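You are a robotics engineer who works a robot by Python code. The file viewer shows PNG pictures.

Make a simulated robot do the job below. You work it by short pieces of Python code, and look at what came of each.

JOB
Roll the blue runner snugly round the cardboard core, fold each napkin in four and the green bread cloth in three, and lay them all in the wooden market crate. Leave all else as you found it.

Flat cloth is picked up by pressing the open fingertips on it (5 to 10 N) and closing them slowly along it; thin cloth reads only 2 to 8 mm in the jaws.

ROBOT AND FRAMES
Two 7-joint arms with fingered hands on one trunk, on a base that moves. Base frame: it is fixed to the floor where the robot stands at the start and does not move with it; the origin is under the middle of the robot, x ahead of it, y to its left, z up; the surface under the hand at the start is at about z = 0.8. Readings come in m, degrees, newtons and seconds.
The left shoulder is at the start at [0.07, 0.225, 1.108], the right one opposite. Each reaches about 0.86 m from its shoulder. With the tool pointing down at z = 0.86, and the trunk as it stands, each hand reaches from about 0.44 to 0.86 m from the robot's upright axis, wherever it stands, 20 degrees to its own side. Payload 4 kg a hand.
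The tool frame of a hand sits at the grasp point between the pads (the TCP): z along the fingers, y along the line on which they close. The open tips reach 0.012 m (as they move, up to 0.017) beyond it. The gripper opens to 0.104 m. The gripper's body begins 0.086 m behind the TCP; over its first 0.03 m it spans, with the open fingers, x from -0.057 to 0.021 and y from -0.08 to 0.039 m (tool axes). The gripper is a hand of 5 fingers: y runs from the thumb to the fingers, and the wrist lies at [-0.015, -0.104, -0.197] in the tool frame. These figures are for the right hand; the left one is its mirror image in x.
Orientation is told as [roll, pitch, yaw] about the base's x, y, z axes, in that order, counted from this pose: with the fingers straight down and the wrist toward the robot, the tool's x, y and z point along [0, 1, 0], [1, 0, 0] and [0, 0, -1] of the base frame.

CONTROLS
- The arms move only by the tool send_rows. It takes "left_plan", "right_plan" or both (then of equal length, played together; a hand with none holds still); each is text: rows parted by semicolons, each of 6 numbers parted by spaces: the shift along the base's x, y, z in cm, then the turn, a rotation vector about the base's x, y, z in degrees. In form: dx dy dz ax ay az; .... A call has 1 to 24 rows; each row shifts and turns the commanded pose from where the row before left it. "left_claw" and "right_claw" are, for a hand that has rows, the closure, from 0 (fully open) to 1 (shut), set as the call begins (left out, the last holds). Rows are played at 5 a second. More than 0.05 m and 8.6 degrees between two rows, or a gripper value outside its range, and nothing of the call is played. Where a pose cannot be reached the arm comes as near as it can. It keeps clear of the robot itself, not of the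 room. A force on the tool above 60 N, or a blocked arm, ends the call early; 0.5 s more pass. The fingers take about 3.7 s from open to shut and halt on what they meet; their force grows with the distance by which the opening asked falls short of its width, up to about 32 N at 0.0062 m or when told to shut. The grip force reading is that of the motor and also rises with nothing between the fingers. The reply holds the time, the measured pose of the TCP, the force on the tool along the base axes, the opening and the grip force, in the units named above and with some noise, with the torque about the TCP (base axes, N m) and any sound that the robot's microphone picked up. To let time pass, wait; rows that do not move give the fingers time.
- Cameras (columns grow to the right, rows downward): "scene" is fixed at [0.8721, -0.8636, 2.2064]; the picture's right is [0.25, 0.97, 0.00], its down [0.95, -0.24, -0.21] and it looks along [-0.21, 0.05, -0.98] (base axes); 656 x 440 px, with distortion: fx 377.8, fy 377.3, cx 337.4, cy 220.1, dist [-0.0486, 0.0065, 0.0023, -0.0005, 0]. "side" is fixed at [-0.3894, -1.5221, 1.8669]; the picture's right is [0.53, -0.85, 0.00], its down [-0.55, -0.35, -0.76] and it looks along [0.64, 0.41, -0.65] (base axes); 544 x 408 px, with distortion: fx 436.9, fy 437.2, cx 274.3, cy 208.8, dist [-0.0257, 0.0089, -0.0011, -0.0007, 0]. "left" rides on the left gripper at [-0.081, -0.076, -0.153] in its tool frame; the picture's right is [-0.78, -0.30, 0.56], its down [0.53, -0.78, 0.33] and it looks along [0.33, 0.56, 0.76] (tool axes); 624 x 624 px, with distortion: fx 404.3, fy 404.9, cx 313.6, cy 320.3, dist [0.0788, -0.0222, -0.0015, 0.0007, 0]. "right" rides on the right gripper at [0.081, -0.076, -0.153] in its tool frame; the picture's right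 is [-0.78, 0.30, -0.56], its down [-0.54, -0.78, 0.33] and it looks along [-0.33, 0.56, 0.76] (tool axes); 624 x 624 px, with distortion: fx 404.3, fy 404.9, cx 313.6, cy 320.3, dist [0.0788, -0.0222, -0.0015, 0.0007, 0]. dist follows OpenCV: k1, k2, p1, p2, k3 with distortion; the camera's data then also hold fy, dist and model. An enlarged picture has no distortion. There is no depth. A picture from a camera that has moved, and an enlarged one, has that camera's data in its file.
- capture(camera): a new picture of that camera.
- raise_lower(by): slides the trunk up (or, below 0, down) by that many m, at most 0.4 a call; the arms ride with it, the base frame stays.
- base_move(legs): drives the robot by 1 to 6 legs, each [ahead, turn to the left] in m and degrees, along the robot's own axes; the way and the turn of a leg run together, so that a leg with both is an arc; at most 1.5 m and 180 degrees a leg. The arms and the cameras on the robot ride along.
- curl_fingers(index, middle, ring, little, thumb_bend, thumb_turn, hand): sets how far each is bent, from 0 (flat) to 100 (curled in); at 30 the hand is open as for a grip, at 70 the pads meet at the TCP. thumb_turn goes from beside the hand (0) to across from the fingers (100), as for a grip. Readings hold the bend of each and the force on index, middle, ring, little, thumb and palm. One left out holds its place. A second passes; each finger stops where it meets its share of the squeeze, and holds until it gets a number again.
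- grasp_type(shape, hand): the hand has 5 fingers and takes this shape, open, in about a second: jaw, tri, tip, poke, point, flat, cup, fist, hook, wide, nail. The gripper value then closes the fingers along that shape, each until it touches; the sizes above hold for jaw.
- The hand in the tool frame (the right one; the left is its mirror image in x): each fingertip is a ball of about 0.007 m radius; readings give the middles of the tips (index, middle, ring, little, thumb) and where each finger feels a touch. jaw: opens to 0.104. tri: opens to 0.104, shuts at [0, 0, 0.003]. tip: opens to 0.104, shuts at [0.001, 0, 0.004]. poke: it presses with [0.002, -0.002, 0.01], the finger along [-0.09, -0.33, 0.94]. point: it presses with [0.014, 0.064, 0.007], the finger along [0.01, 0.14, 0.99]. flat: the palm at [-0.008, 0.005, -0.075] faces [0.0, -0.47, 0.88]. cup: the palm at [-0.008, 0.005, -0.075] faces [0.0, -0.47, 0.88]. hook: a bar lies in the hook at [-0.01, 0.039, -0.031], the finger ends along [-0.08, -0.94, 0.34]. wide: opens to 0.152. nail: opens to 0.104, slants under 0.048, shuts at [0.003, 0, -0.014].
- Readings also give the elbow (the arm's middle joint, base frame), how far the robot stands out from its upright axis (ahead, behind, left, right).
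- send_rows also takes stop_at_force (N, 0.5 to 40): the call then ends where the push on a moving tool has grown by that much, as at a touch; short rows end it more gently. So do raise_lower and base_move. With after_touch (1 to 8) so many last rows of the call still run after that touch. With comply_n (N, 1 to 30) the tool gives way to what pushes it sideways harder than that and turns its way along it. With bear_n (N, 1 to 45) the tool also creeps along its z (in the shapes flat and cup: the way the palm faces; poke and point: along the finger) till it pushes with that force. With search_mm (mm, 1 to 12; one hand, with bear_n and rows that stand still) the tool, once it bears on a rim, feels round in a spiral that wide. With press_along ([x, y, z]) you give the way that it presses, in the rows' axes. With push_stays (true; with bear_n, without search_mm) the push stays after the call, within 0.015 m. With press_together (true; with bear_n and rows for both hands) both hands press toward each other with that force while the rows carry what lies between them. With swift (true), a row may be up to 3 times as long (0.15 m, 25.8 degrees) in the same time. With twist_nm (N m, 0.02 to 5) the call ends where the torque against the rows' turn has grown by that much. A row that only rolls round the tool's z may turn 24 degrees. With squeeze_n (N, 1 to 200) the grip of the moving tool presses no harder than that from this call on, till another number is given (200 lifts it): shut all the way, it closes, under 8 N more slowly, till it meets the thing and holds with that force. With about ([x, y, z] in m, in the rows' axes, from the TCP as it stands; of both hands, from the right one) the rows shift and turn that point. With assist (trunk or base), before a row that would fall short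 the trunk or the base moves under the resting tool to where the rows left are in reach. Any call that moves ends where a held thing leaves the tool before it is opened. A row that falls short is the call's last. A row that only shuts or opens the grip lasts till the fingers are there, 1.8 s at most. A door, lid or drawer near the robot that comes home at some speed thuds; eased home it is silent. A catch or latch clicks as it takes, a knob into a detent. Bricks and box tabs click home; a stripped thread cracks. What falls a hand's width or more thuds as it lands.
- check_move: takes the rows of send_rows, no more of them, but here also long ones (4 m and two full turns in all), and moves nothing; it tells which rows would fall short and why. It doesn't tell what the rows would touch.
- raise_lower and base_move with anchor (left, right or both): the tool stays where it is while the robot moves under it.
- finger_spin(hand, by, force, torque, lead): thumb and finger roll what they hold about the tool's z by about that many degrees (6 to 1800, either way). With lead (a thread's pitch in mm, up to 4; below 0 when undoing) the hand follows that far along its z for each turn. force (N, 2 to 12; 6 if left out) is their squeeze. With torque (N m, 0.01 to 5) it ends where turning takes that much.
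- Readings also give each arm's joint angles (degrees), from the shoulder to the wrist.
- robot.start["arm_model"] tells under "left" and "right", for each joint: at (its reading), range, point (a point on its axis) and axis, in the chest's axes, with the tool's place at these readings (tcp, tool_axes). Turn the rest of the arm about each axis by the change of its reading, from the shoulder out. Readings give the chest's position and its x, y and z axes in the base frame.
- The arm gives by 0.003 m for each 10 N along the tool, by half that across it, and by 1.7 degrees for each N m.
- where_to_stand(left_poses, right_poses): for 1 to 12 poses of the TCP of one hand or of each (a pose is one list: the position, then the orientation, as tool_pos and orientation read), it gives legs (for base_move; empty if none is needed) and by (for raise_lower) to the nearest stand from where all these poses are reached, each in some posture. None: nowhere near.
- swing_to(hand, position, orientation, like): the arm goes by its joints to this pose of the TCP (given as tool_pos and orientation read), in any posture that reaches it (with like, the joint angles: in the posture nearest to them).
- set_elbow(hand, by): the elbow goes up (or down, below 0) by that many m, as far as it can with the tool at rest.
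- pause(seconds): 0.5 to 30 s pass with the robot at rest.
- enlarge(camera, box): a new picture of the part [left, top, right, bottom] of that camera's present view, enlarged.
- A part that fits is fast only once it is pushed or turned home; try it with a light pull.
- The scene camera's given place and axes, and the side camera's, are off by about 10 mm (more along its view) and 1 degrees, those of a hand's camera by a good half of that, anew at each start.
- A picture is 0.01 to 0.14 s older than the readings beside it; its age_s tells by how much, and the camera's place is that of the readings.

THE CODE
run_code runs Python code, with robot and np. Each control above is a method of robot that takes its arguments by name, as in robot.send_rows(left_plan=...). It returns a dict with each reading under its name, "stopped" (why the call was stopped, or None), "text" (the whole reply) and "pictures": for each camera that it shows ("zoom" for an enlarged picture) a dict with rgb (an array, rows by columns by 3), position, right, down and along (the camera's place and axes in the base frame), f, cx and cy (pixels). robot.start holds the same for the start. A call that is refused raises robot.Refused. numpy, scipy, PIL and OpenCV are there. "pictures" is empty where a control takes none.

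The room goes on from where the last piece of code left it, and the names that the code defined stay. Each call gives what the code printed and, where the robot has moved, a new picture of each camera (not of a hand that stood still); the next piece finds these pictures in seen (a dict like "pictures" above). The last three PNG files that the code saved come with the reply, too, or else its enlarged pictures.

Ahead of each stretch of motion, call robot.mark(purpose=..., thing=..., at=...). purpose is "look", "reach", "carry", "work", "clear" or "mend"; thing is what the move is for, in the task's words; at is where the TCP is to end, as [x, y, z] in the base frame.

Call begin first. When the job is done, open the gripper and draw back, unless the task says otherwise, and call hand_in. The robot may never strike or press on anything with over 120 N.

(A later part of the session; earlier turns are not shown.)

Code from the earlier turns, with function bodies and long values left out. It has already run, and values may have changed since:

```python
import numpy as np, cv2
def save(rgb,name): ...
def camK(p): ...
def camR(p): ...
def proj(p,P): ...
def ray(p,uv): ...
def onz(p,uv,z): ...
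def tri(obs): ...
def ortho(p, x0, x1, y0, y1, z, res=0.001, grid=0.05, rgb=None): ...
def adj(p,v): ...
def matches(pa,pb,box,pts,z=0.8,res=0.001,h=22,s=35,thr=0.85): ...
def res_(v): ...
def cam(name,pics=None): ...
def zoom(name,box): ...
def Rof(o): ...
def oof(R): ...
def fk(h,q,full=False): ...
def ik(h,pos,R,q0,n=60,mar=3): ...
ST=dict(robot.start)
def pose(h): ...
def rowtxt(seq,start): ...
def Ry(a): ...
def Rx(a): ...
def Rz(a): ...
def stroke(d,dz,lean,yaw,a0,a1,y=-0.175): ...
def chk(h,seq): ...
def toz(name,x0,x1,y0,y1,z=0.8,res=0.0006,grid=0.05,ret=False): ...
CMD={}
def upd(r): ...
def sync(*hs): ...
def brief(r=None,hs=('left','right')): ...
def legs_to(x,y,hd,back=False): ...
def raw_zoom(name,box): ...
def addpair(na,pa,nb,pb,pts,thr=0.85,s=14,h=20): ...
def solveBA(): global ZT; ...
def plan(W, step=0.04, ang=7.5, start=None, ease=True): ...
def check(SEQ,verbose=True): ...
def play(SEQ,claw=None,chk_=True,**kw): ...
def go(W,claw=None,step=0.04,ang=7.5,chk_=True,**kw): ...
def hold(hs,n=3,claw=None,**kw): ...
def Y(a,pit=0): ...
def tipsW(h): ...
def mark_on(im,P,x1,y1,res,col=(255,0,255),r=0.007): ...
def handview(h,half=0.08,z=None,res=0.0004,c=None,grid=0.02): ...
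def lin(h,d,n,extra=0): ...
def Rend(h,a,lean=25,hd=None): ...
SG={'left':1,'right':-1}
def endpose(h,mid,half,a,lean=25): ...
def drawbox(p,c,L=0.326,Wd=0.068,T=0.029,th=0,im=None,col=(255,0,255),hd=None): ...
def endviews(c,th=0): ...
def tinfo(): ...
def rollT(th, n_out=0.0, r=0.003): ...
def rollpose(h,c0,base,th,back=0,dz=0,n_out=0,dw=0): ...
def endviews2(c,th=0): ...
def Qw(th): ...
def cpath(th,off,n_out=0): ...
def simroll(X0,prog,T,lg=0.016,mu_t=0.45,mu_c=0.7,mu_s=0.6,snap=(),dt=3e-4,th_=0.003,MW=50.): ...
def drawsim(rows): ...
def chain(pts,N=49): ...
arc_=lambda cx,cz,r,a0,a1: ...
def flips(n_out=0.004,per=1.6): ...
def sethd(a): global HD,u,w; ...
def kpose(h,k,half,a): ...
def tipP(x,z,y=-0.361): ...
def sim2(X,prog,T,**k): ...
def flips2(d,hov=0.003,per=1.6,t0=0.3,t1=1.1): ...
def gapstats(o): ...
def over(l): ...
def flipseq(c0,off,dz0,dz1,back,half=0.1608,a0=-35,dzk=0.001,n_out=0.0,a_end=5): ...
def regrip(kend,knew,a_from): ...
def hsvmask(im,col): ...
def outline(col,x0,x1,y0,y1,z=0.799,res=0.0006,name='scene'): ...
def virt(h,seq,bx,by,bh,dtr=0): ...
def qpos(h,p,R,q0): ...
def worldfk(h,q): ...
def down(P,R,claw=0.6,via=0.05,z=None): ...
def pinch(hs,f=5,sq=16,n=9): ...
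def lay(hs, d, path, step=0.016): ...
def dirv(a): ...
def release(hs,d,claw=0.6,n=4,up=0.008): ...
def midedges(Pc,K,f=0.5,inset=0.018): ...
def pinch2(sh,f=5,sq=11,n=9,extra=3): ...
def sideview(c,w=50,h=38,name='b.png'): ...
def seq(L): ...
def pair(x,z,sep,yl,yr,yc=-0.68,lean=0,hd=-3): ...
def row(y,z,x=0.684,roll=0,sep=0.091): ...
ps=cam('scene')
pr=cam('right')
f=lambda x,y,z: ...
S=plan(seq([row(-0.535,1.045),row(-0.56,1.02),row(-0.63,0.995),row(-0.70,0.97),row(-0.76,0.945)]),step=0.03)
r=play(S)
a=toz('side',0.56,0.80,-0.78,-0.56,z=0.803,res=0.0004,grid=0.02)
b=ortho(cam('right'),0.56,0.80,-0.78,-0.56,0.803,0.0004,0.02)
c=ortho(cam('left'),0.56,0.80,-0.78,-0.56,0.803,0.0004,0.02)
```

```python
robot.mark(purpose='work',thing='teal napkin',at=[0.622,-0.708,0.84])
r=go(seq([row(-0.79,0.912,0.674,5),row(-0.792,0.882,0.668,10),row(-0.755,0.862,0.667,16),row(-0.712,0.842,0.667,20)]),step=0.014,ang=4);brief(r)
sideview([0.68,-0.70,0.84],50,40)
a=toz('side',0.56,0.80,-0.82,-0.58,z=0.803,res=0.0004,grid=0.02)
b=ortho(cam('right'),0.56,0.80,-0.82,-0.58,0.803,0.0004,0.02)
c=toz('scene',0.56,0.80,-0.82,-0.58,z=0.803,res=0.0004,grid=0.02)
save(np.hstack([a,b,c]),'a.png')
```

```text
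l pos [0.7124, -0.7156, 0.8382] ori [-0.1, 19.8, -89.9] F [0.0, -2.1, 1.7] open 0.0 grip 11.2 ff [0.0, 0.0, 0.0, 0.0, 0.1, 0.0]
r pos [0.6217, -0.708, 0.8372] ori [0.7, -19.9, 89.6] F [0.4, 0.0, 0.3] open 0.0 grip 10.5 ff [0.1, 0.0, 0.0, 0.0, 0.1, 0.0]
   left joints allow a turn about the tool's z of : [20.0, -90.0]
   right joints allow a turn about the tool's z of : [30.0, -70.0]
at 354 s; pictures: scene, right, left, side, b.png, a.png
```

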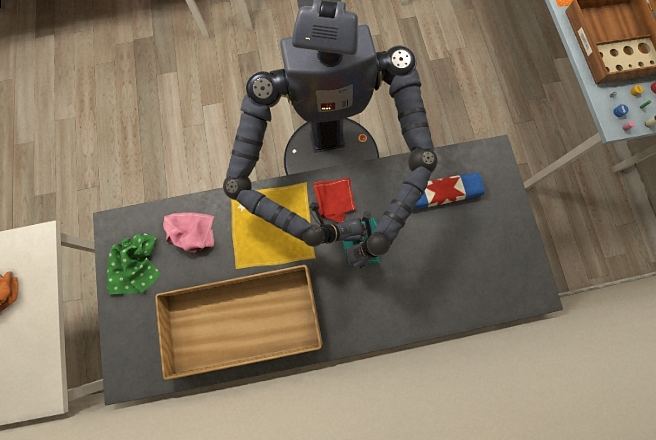

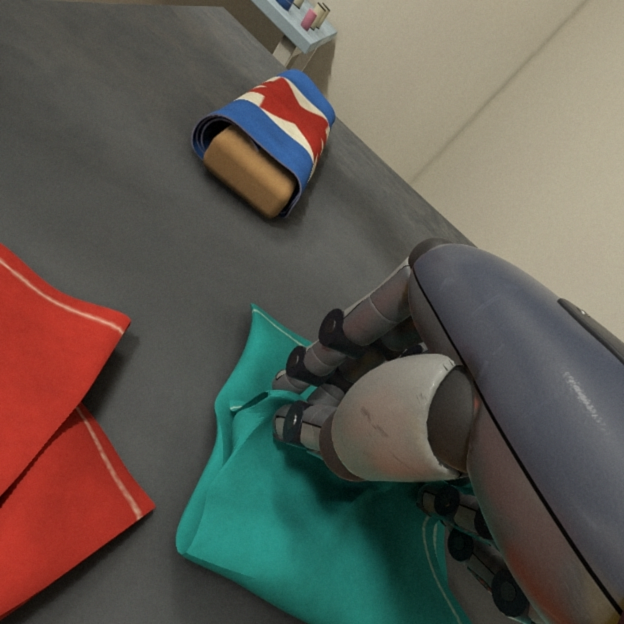

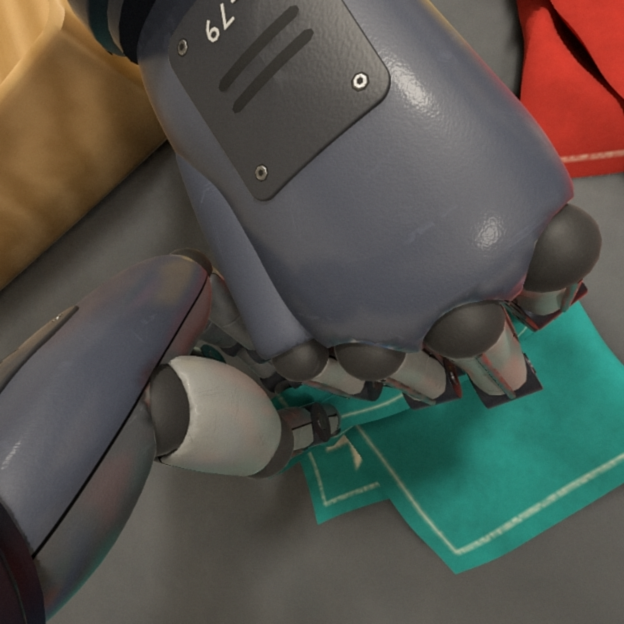

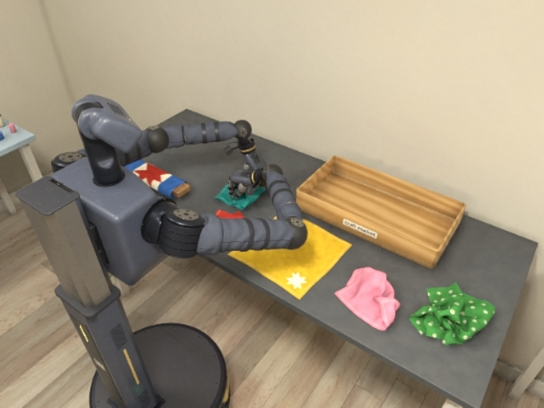

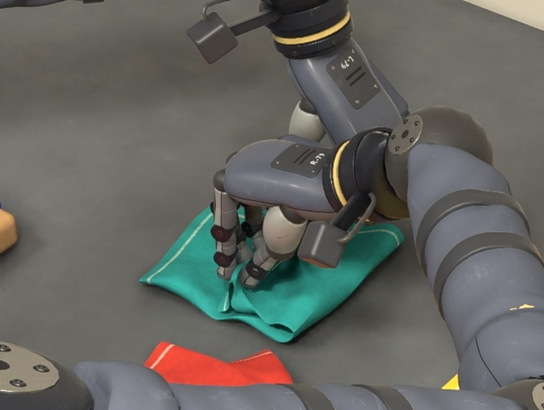

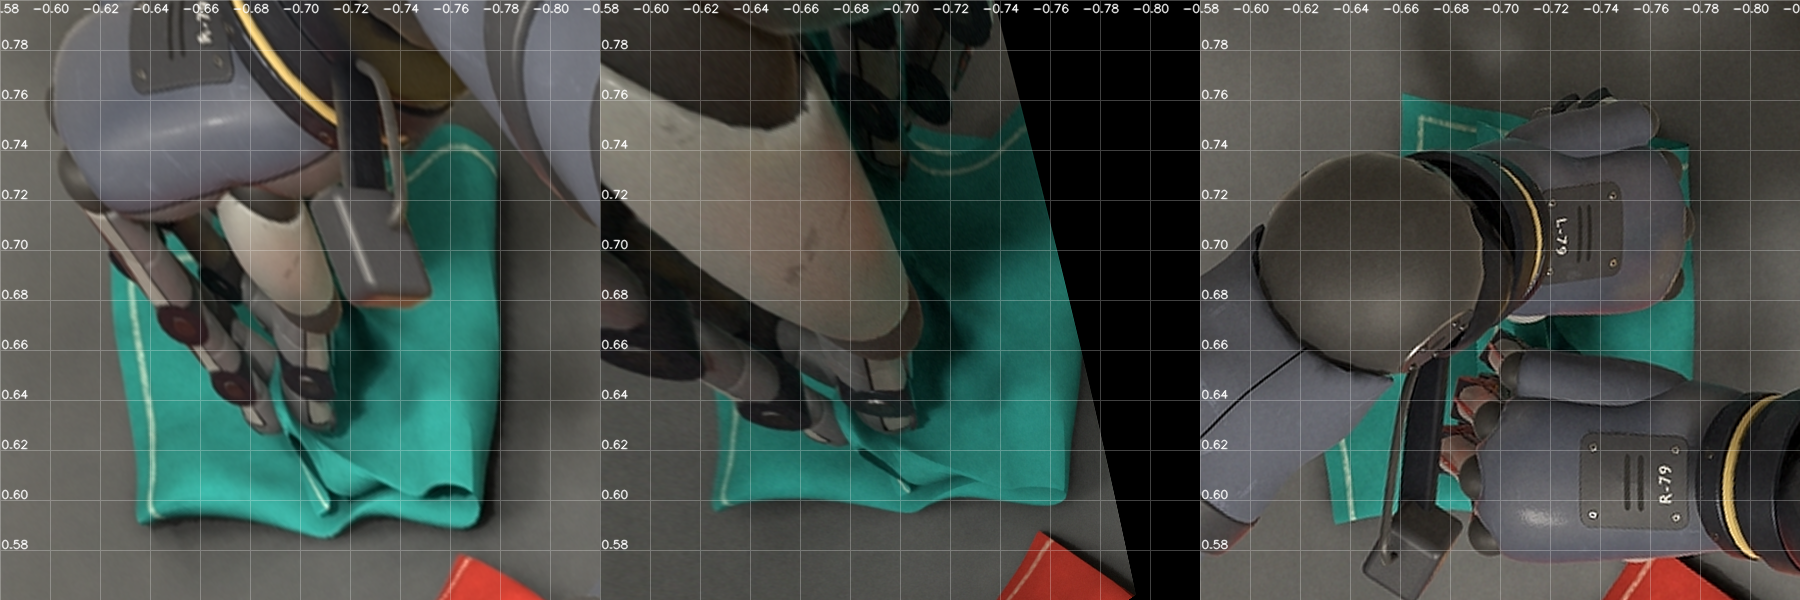

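```python
robot.mark(purpose='clear',thing='teal napkin',at=[0.62,-0.67,0.88])
u=Rx(20)@np.array([0,1.,0])
play({h:lin(h,u*0.027,9,1) for h in SG},claw=0.5,chk_=False)
r=go({'left':[(CMD['left'][0]+[0.003,0.012,0.025],Rx(12)@Y(-88)),((0.72,-0.60,0.915),Y(-78))],
      'right':[(CMD['right'][0]+[-0.003,0.004,0.028],Rx(12)@Y(88)),((0.57,-0.745,0.915),Y(78))]},step=0.03);brief(r)
sideview([0.68,-0.70,0.82],40,30)
save(toz('scene',0.56,0.80,-0.82,-0.58,z=0.803,res=0.0004,grid=0.02),'a.png')
```

```text
l pos [0.7208, -0.5995, 0.9108] ori [-0.1, -0.2, -77.8] F [-1.0, 0.3, 0.4] open 0.0512 grip 0.0 ff [0.0, 0.0, 0.1, 0.1, 0.0, 0.0]
r pos [0.5704, -0.7464, 0.9097] ori [0.2, 0.2, 77.8] F [1.0, -0.3, -0.2] open 0.0518 grip 0.1 ff [0.1, 0.0, 0.0, 0.0, 0.0, 0.0]
   left joints allow a turn about the tool's z of : [60.0, -200.0]
   right joints allow a turn about the tool's z of : [170.0, -160.0]
at 358 s; pictures: scene, right, left, side, b.png, a.png
```

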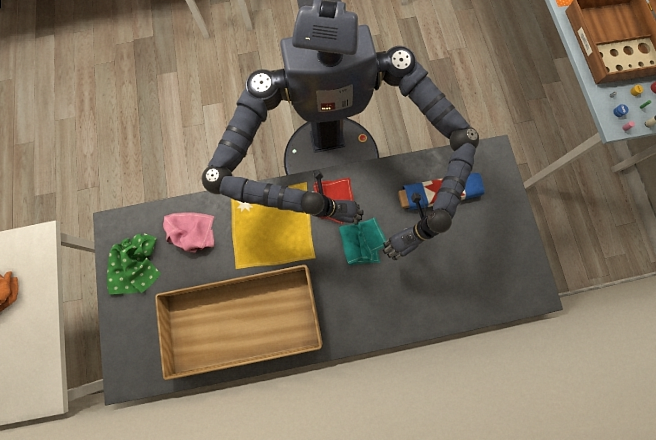

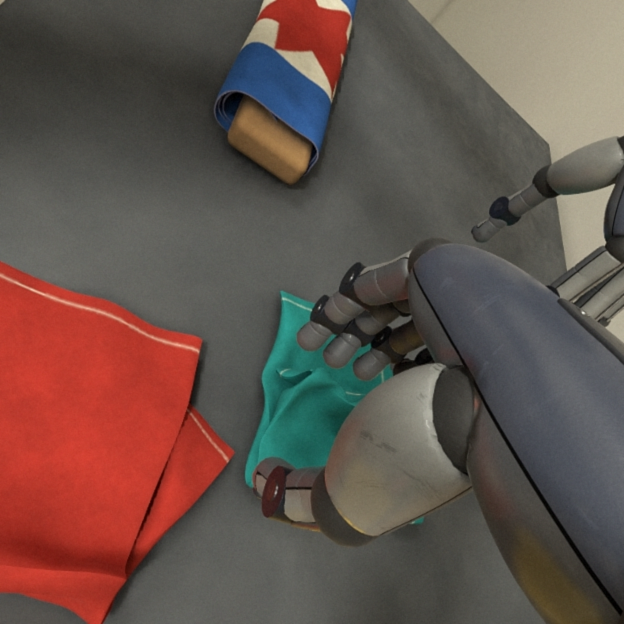

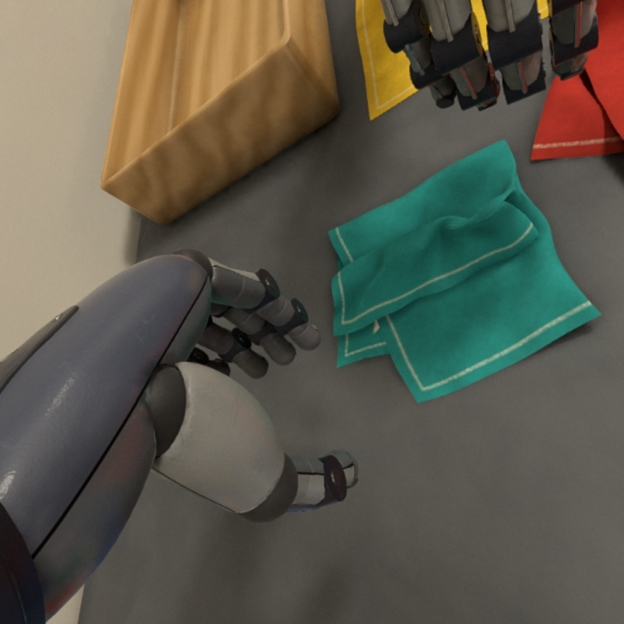

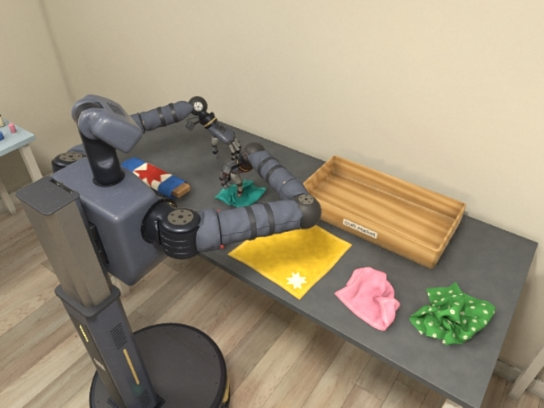

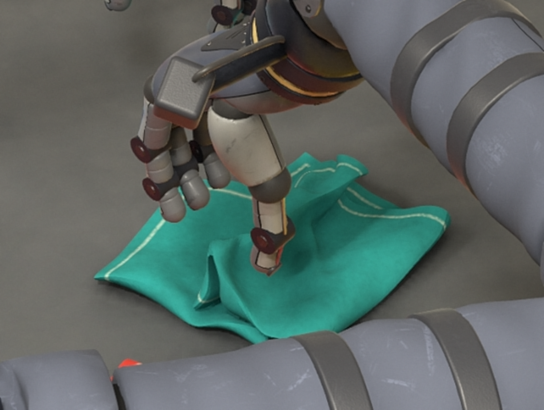

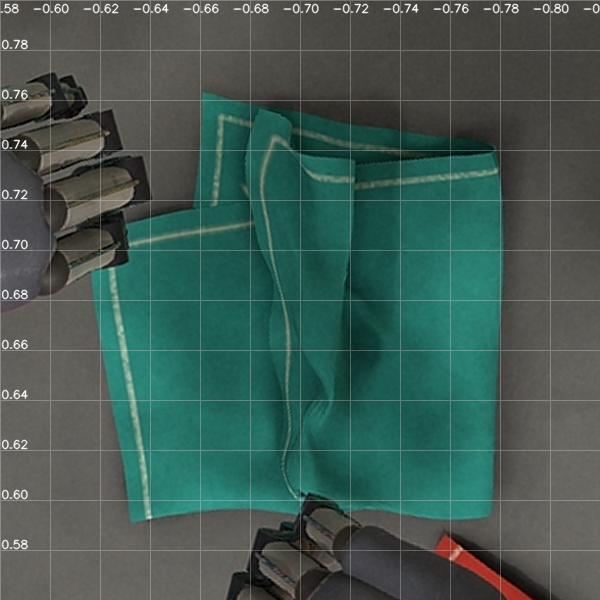

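```python
Rp=Y(55,-12);Rd=Y(-90,8)
def tip_tcp(h,R,pt,idx=(0,1),tips=None):
    t=np.array(tips if tips is not None else ST[h+'_fingertips'])[list(idx)].mean(0)
    return np.array(pt)-R@t
pd=tip_tcp('left',Rd,(0.675,-0.697,0.812))
print(pd)
robot.mark(purpose='mend',thing='teal napkin',at=[0.668,-0.764,0.818])
go({'right':[((0.63,-0.765,0.885),Y(62,-6)),((0.668,-0.764,0.85),Rp),((0.668,-0.764,0.824),Rp)],
    'left':[((0.70,-0.62,0.90),Y(-84,3)),(pd+[0,0.012,0.045],Rd),(pd+[0,0.004,0.025],Rd)]},claw={'right':0.93},step=0.012,ang=3)
r=hold(['right'],5,bear_n=7,push_stays=True);brief(r,['right']);sync('right')
go({'left':[(pd+[0,0,0.002],Rd)]},step=0.01)
r=hold(['left'],4,bear_n=3);brief(r);sync('left')
a=zoom('left',[230,220,480,470])['rgb']
robot.mark(purpose='mend',thing='teal napkin',at=(pd+[0,0.055,0]).tolist())
r=play({'left':lin('left',(0,0.052,0),8)},chk_=False,bear_n=3);brief(r);sync('left')
b=zoom('left',[230,220,480,470])['rgb']
save(np.hstack([a,b]),'a.png');sideview([0.68,-0.70,0.82],40,30)
```

```text
[ 0.67235    -0.66572653  0.820485  ]
r pos [0.6694, -0.7639, 0.8145] ori [0.3, -12.1, 54.7] F [-1.3, -2.3, 5.7] open 0.0076 grip 0.0 ff [0.0, 0.0, 0.0, 0.0, 0.1, 0.0]
   left_mean force : [-0.94, -0.08, 1.43]
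   right_mean force : [-0.81, -1.19, 2.87]
   right_still pressing with : 7
   right joints allow a turn about the tool's z of : [0.0, -150.0]
l pos [0.6722, -0.6654, 0.8202] ori [0.0, 8.0, -90.0] F [-1.6, -0.1, 2.5] open 0.0518 grip 0.1 ff [0.0, 0.0, 0.0, 0.1, 0.0, 0.1]
r pos [0.6698, -0.7632, 0.8151] ori [0.2, -12.1, 54.8] F [0.0, -1.4, 6.4] open 0.0073 grip 0.1 ff [0.1, 0.1, 0.1, 0.1, 0.3, 0.0]
   left_mean force : [-1.14, 0.12, 3.15]
   right_mean force : [-0.22, -1.95, 6.52]
   right_still pressing with : 7
   left joints allow a turn about the tool's z of : [70.0, -210.0]
l pos [0.6721, -0.613, 0.8189] ori [-0.1, 8.0, -90.0] F [-1.2, -0.3, 1.4] open 0.0525 grip 0.1 ff [0.0, 0.0, 0.0, 0.0, 0.0, 0.0]
r pos [0.6699, -0.7632, 0.815] ori [0.2, -12.1, 54.8] F [0.0, -1.8, 6.5] open 0.0076 grip 0.1 ff [0.1, 0.0, 0.0, 0.0, 0.2, 0.0]
   right_still pressing with : 7
   left joints allow a turn about the tool's z of : [90.0, -210.0]
at 367 s; pictures: scene, right, left, side, a.png, b.png
```

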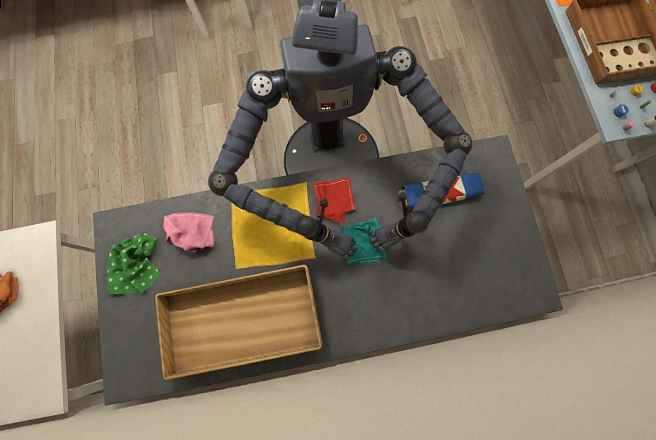

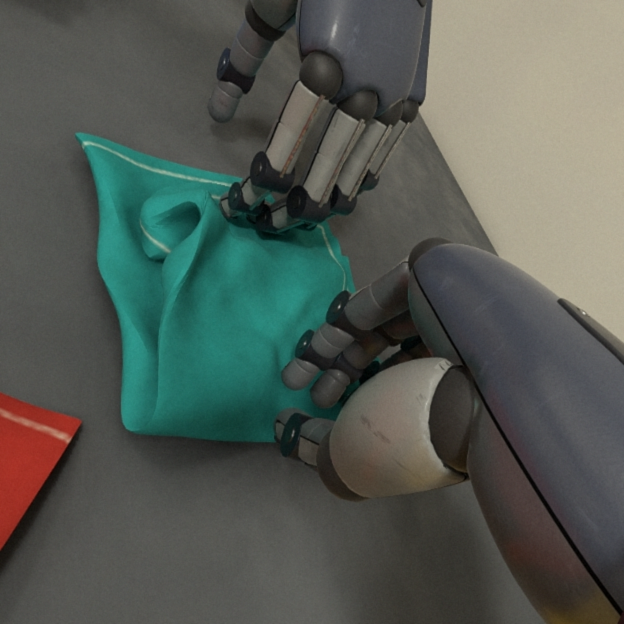

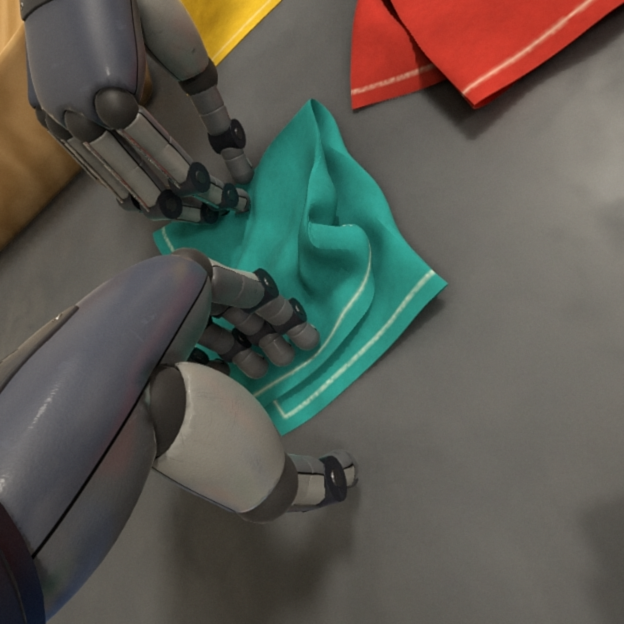

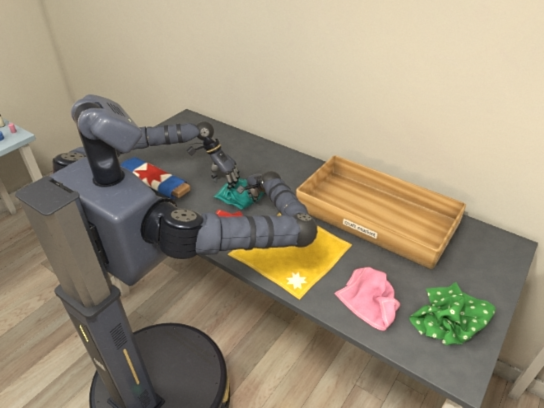

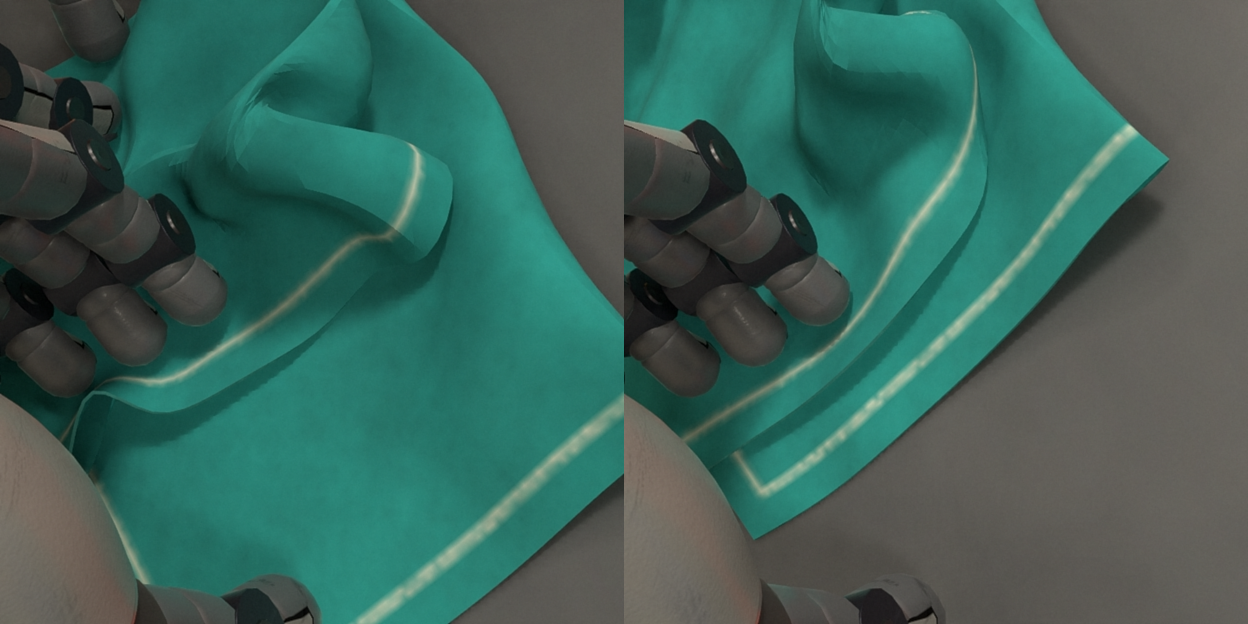

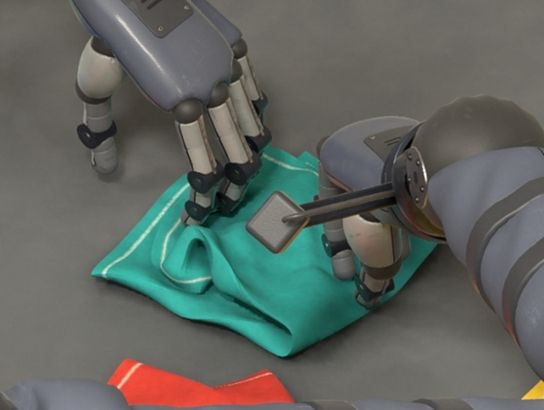

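```python
a=toz('side',0.56,0.80,-0.80,-0.58,z=0.81,res=0.0004,grid=0.02)
b=ortho(cam('right'),0.56,0.80,-0.80,-0.58,0.81,0.0004,0.02)
c=toz('scene',0.56,0.80,-0.80,-0.58,z=0.81,res=0.0004,grid=0.02)
save(np.hstack([a,b,c]),'a.png')
save(np.hstack([zoom('right',[70,120,290,340])['rgb'],zoom('left',[270,170,460,360])['rgb']]),'b.png')
```

```text
at 367 s; pictures: a.png, b.png
```

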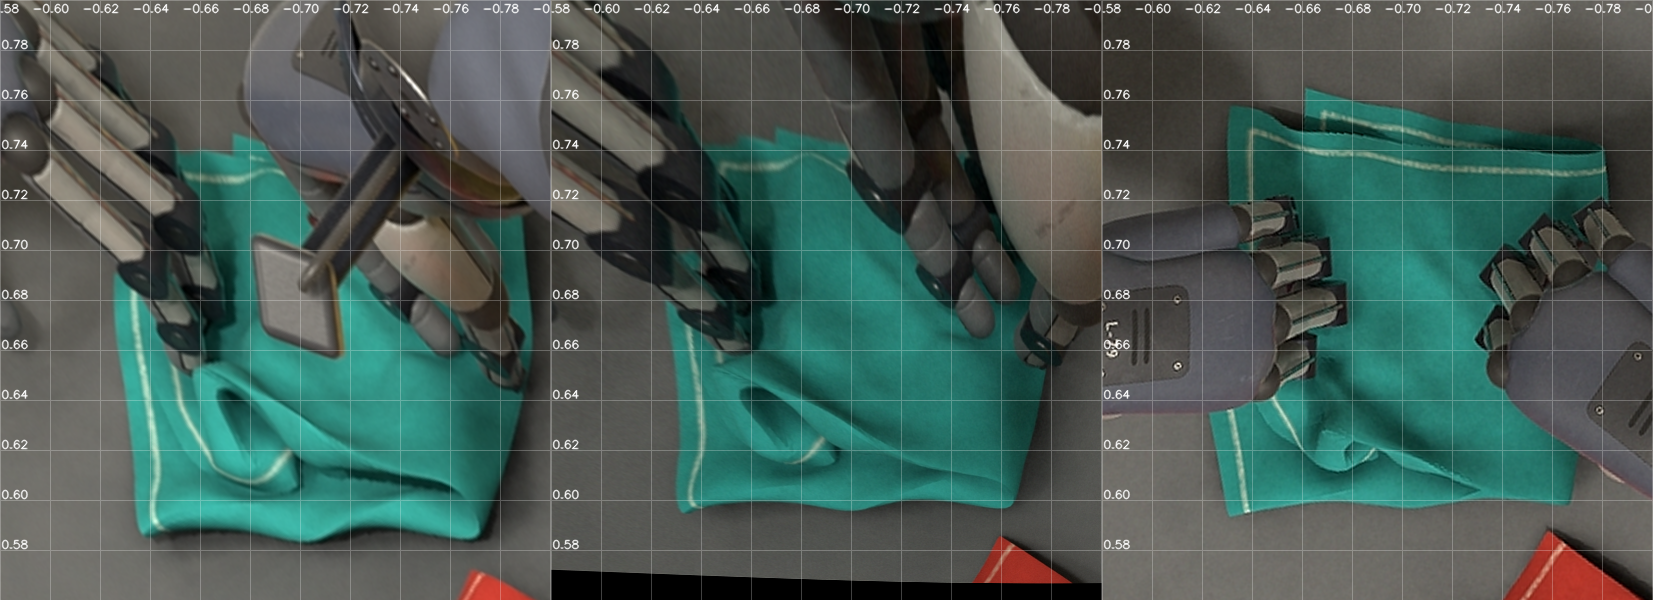

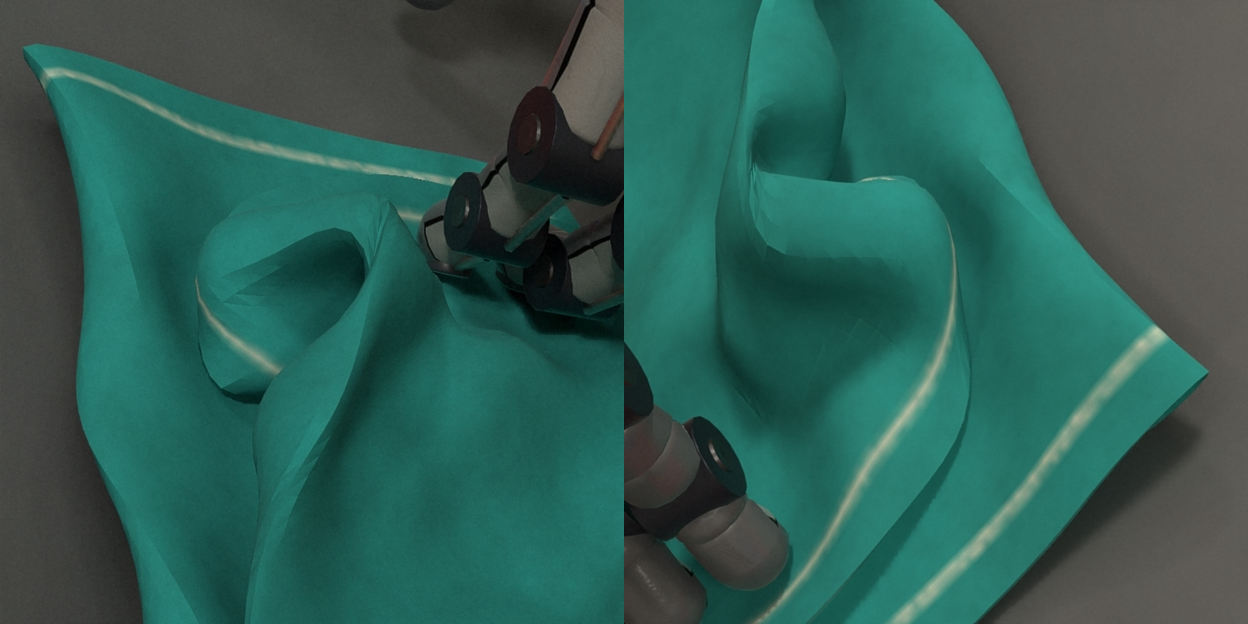

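```python
Rk=Y(-90,-14);tk=np.array([-0.002,-0.002,0.010])
K=lambda x,y,z,R=Rk:(np.array([x,y,z])-R@tk,R)
robot.mark(purpose='mend',thing='teal napkin',at=[0.605,-0.64,0.822])
go({'left':[(CMD['left'][0]+[-0.003,0.004,0.022],CMD['left'][1]),K(0.625,-0.64,0.865)]},step=0.025)
upd(robot.grasp_type(shape='poke',hand='left'));sync('left')
r=go({'left':[K(0.596,-0.70,0.845),K(0.595,-0.712,0.815),K(0.604,-0.708,0.808)]},step=0.016);brief(r)
a=zoom('right',[50,120,290,360])['rgb']
r=go({'left':[K(0.612,-0.695,0.808),K(0.611,-0.67,0.809),K(0.606,-0.645,0.813)]},step=0.008);brief(r)
b=zoom('right',[50,120,290,360])['rgb']
save(np.hstack([a,b]),'a.png');sideview([0.66,-0.69,0.82],36,27)
```

```text
l pos [0.6054, -0.7075, 0.8172] ori [0.0, -14.3, -90.0] F [0.4, 0.5, -0.1] open 0.0 grip 0.1 ff [0.0, 0.0, 0.1, 0.0, 0.0, 0.0]
r pos [0.6695, -0.7623, 0.8106] ori [0.3, -12.2, 54.8] F [0.9, -2.0, 6.6] open 0.0059 grip 2.2 ff [0.0, 0.1, 0.0, 0.1, 0.0, 0.1]
   right_still pressing with : 7
   left joints allow a turn about the tool's z of : [140.0, -190.0]
l pos [0.6079, -0.6448, 0.8228] ori [0.1, -14.3, -90.0] F [0.3, -1.1, -0.7] open 0.0 grip 0.1 ff [0.1, 0.1, 0.0, 0.0, 0.1, 0.0]
r pos [0.6698, -0.7615, 0.811] ori [0.2, -12.2, 54.8] F [0.9, -2.1, 7.5] open 0.0056 grip 0.6 ff [0.0, 0.1, 0.0, 0.0, 1.3, 0.0]
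   right_still pressing with : 7
   right_touch : [None, None, None, None, [0.0033, -0.0035, 0.007]]
   left joints allow a turn about the tool's z of : [140.0, -190.0]
at 375 s; pictures: scene, right, left, side, a.png, b.png
```

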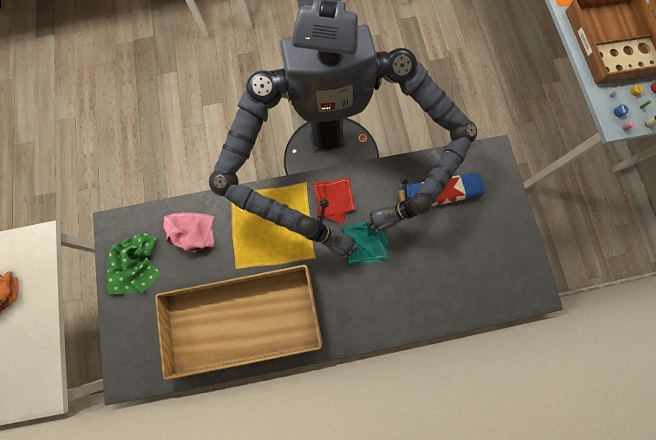

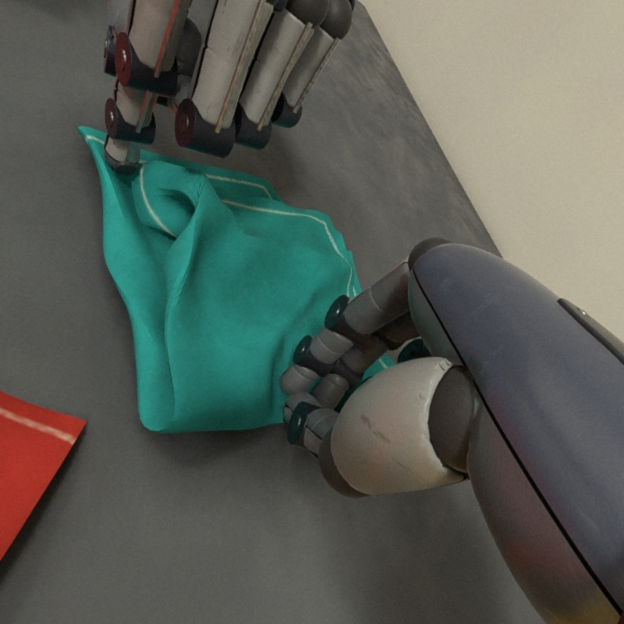

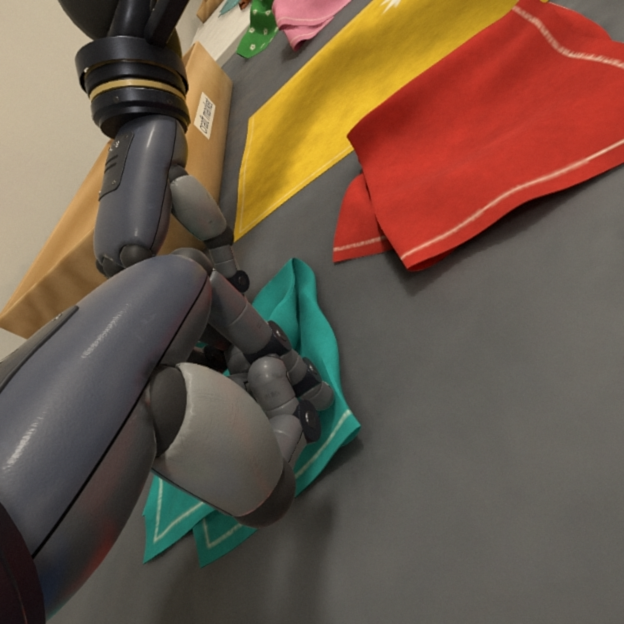

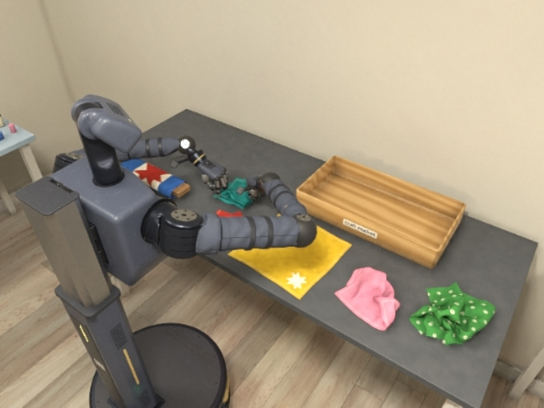

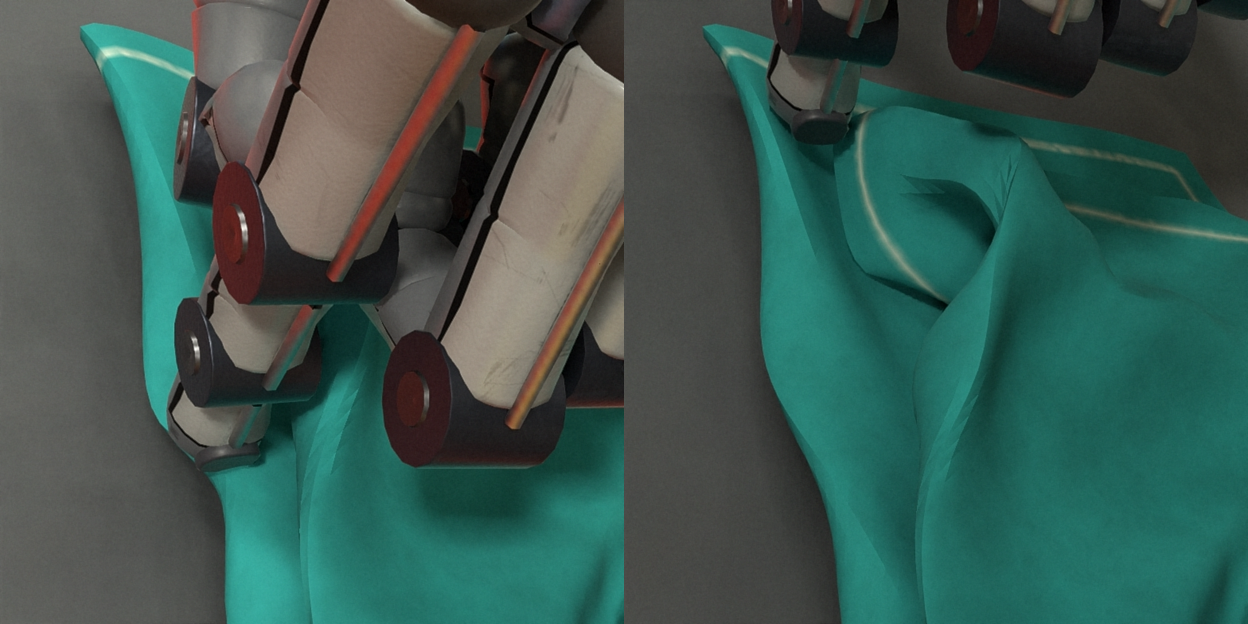

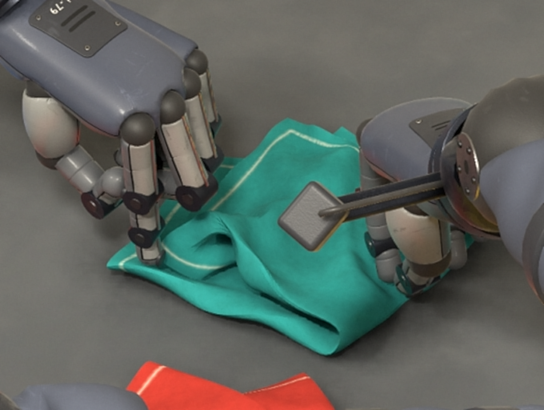

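```python
pr=cam('right')
print(onz(pr,[[156,216],[165,228],[146,190]],0.809))
q=onz(pr,[[158,218]],0.809)[0]
robot.mark(purpose='mend',thing='teal napkin',at=[0.604,-0.637,0.815])
go({'left':[K(0.608,-0.655,0.832),K(q[0]-0.003,q[1],0.83),K(q[0]-0.001,q[1],0.807)]},step=0.012)
r=hold(['left'],3,bear_n=3);brief(r);sync('left')
a=zoom('right',[50,120,290,360])['rgb']
p0,R_=CMD['left'];d=np.array([0.603-q[0],-0.640-q[1],0])
S=[(p0+d*t+np.array([-0.007,0,0])*np.sin(np.pi*t),R_) for t in np.linspace(0,1,8)[1:]]
r=play({'left':S},chk_=False,bear_n=3);brief(r);sync('left')
b=zoom('right',[50,120,290,360])['rgb']
save(np.hstack([a,b]),'a.png');sideview([0.66,-0.69,0.82],36,27)
```

```text
[[ 0.62087228 -0.67077268  0.809     ]
 [ 0.6237353  -0.67666441  0.809     ]
 [ 0.61896289 -0.65655328  0.809     ]]
l pos [0.6228, -0.6707, 0.8134] ori [0.0, -14.3, -90.0] F [0.9, 0.5, 1.5] open 0.0 grip 0.0 ff [0.2, 0.1, 0.1, 0.0, 0.1, 0.1]
r pos [0.6698, -0.7616, 0.811] ori [0.2, -12.3, 54.8] F [0.6, -2.2, 7.7] open 0.0056 grip 0.7 ff [0.1, 0.1, 0.1, 0.0, 1.3, 0.0]
   left_mean force : [1.02, 0.47, 0.97]
   right_mean force : [0.81, -2.05, 7.49]
   right_still pressing with : 7
   right_touch : [None, None, None, None, [0.0028, -0.0037, 0.0068]]
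   left joints allow a turn about the tool's z of : [140.0, -190.0]
l pos [0.6042, -0.6406, 0.8106] ori [0.0, -14.5, -90.0] F [2.0, -2.0, 3.2] open 0.0 grip 0.0 ff [0.0, 0.1, 0.0, 0.0, 0.1, 0.1]
r pos [0.6697, -0.7616, 0.811] ori [0.2, -12.3, 54.8] F [1.2, -1.7, 7.2] open 0.0056 grip 0.1 ff [0.1, 0.0, 0.1, 0.0, 1.2, 0.0]
   right_still pressing with : 7
   right_touch : [None, None, None, None, [0.0023, -0.0038, 0.0074]]
   left joints allow a turn about the tool's z of : [140.0, -190.0]
at 380 s; pictures: scene, left, side, a.png, b.png
```

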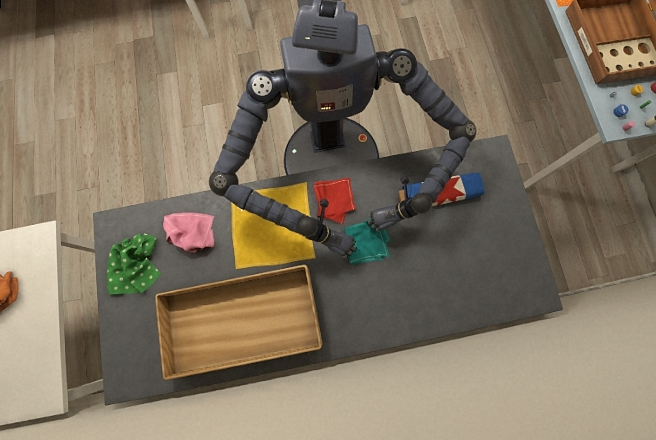

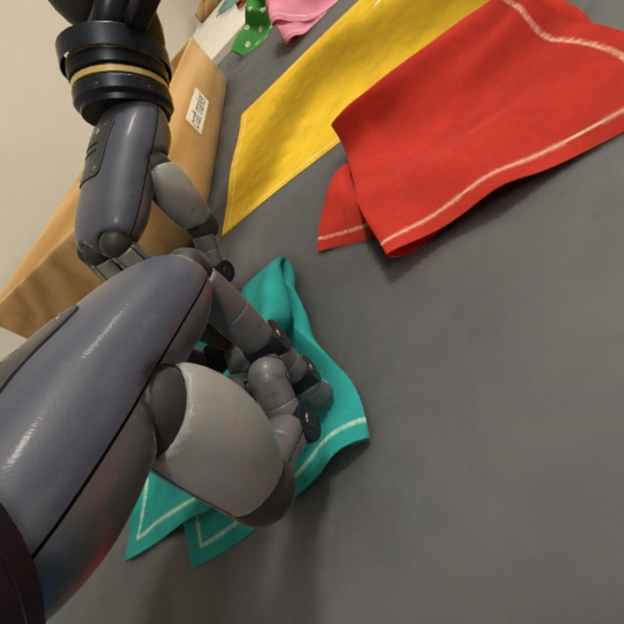

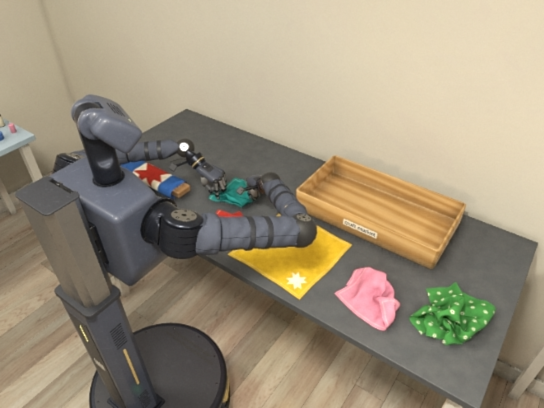

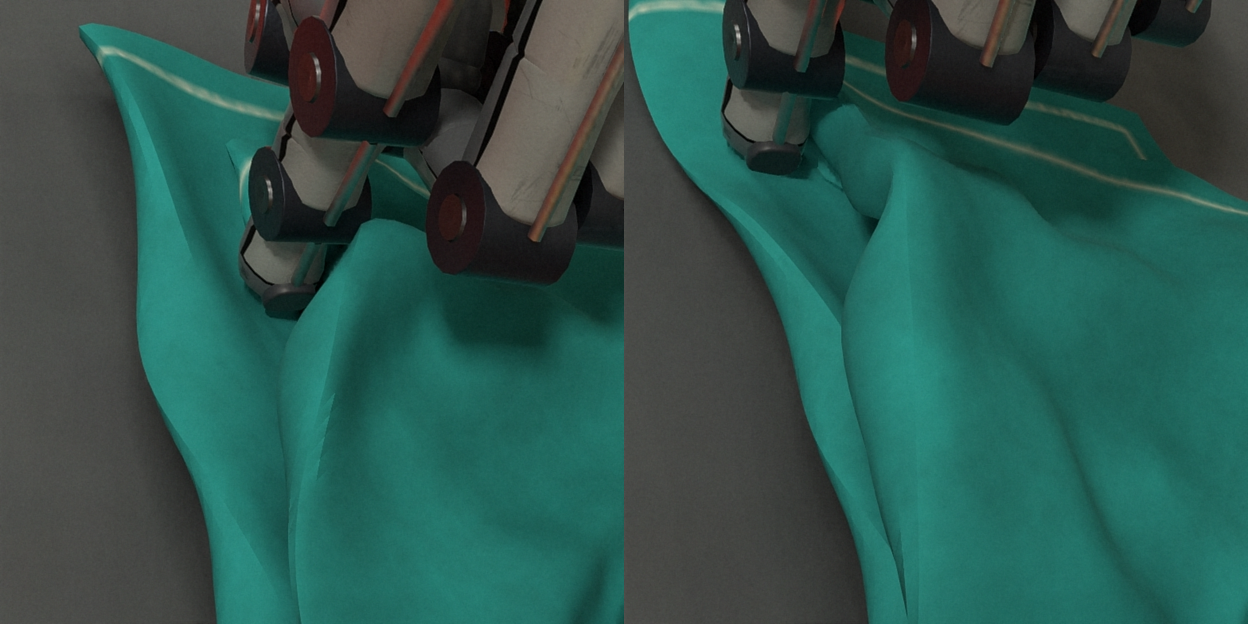

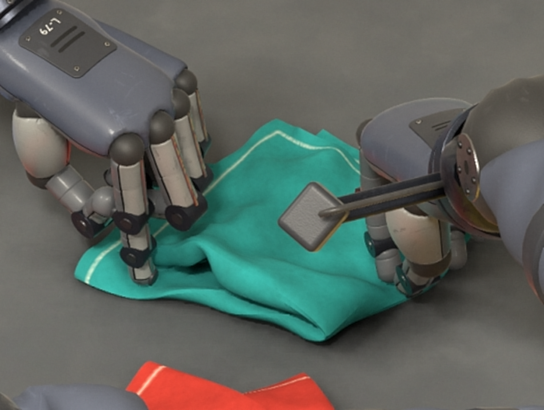

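```python
sync()
robot.mark(purpose='clear',thing='teal napkin',at=[0.53,-0.62,0.89])
r=go({'left':[(CMD['left'][0]+[0,0.002,0.025],CMD['left'][1]),((0.54,-0.61,0.895),Y(-80,-10))],
      'right':[(CMD['right'][0]+[0,-0.002,0.025],CMD['right'][1]),((0.61,-0.83,0.895),Y(60,-8))]},claw={'right':0.7},step=0.025);brief(r)
sideview([0.66,-0.69,0.82],36,27)
save(toz('scene',0.54,0.80,-0.82,-0.56,z=0.806,res=0.0004,grid=0.02),'a.png')
```

```text
l pos [0.5405, -0.6087, 0.8936] ori [0.1, -9.8, -79.8] F [0.7, -0.1, 0.9] open 0.0 grip 0.1 ff [0.1, 0.0, 0.0, 0.0, 0.0, 0.0]
r pos [0.6098, -0.8308, 0.8907] ori [0.3, -7.8, 59.8] F [0.1, -0.7, 0.1] open 0.031 grip 0.1 ff [0.1, 0.0, 0.0, 0.0, 0.0, 0.0]
   left joints allow a turn about the tool's z of : [170.0, -160.0]
   right joints allow a turn about the tool's z of : [160.0, -170.0]
at 381 s; pictures: scene, right, left, side, b.png, a.png
```

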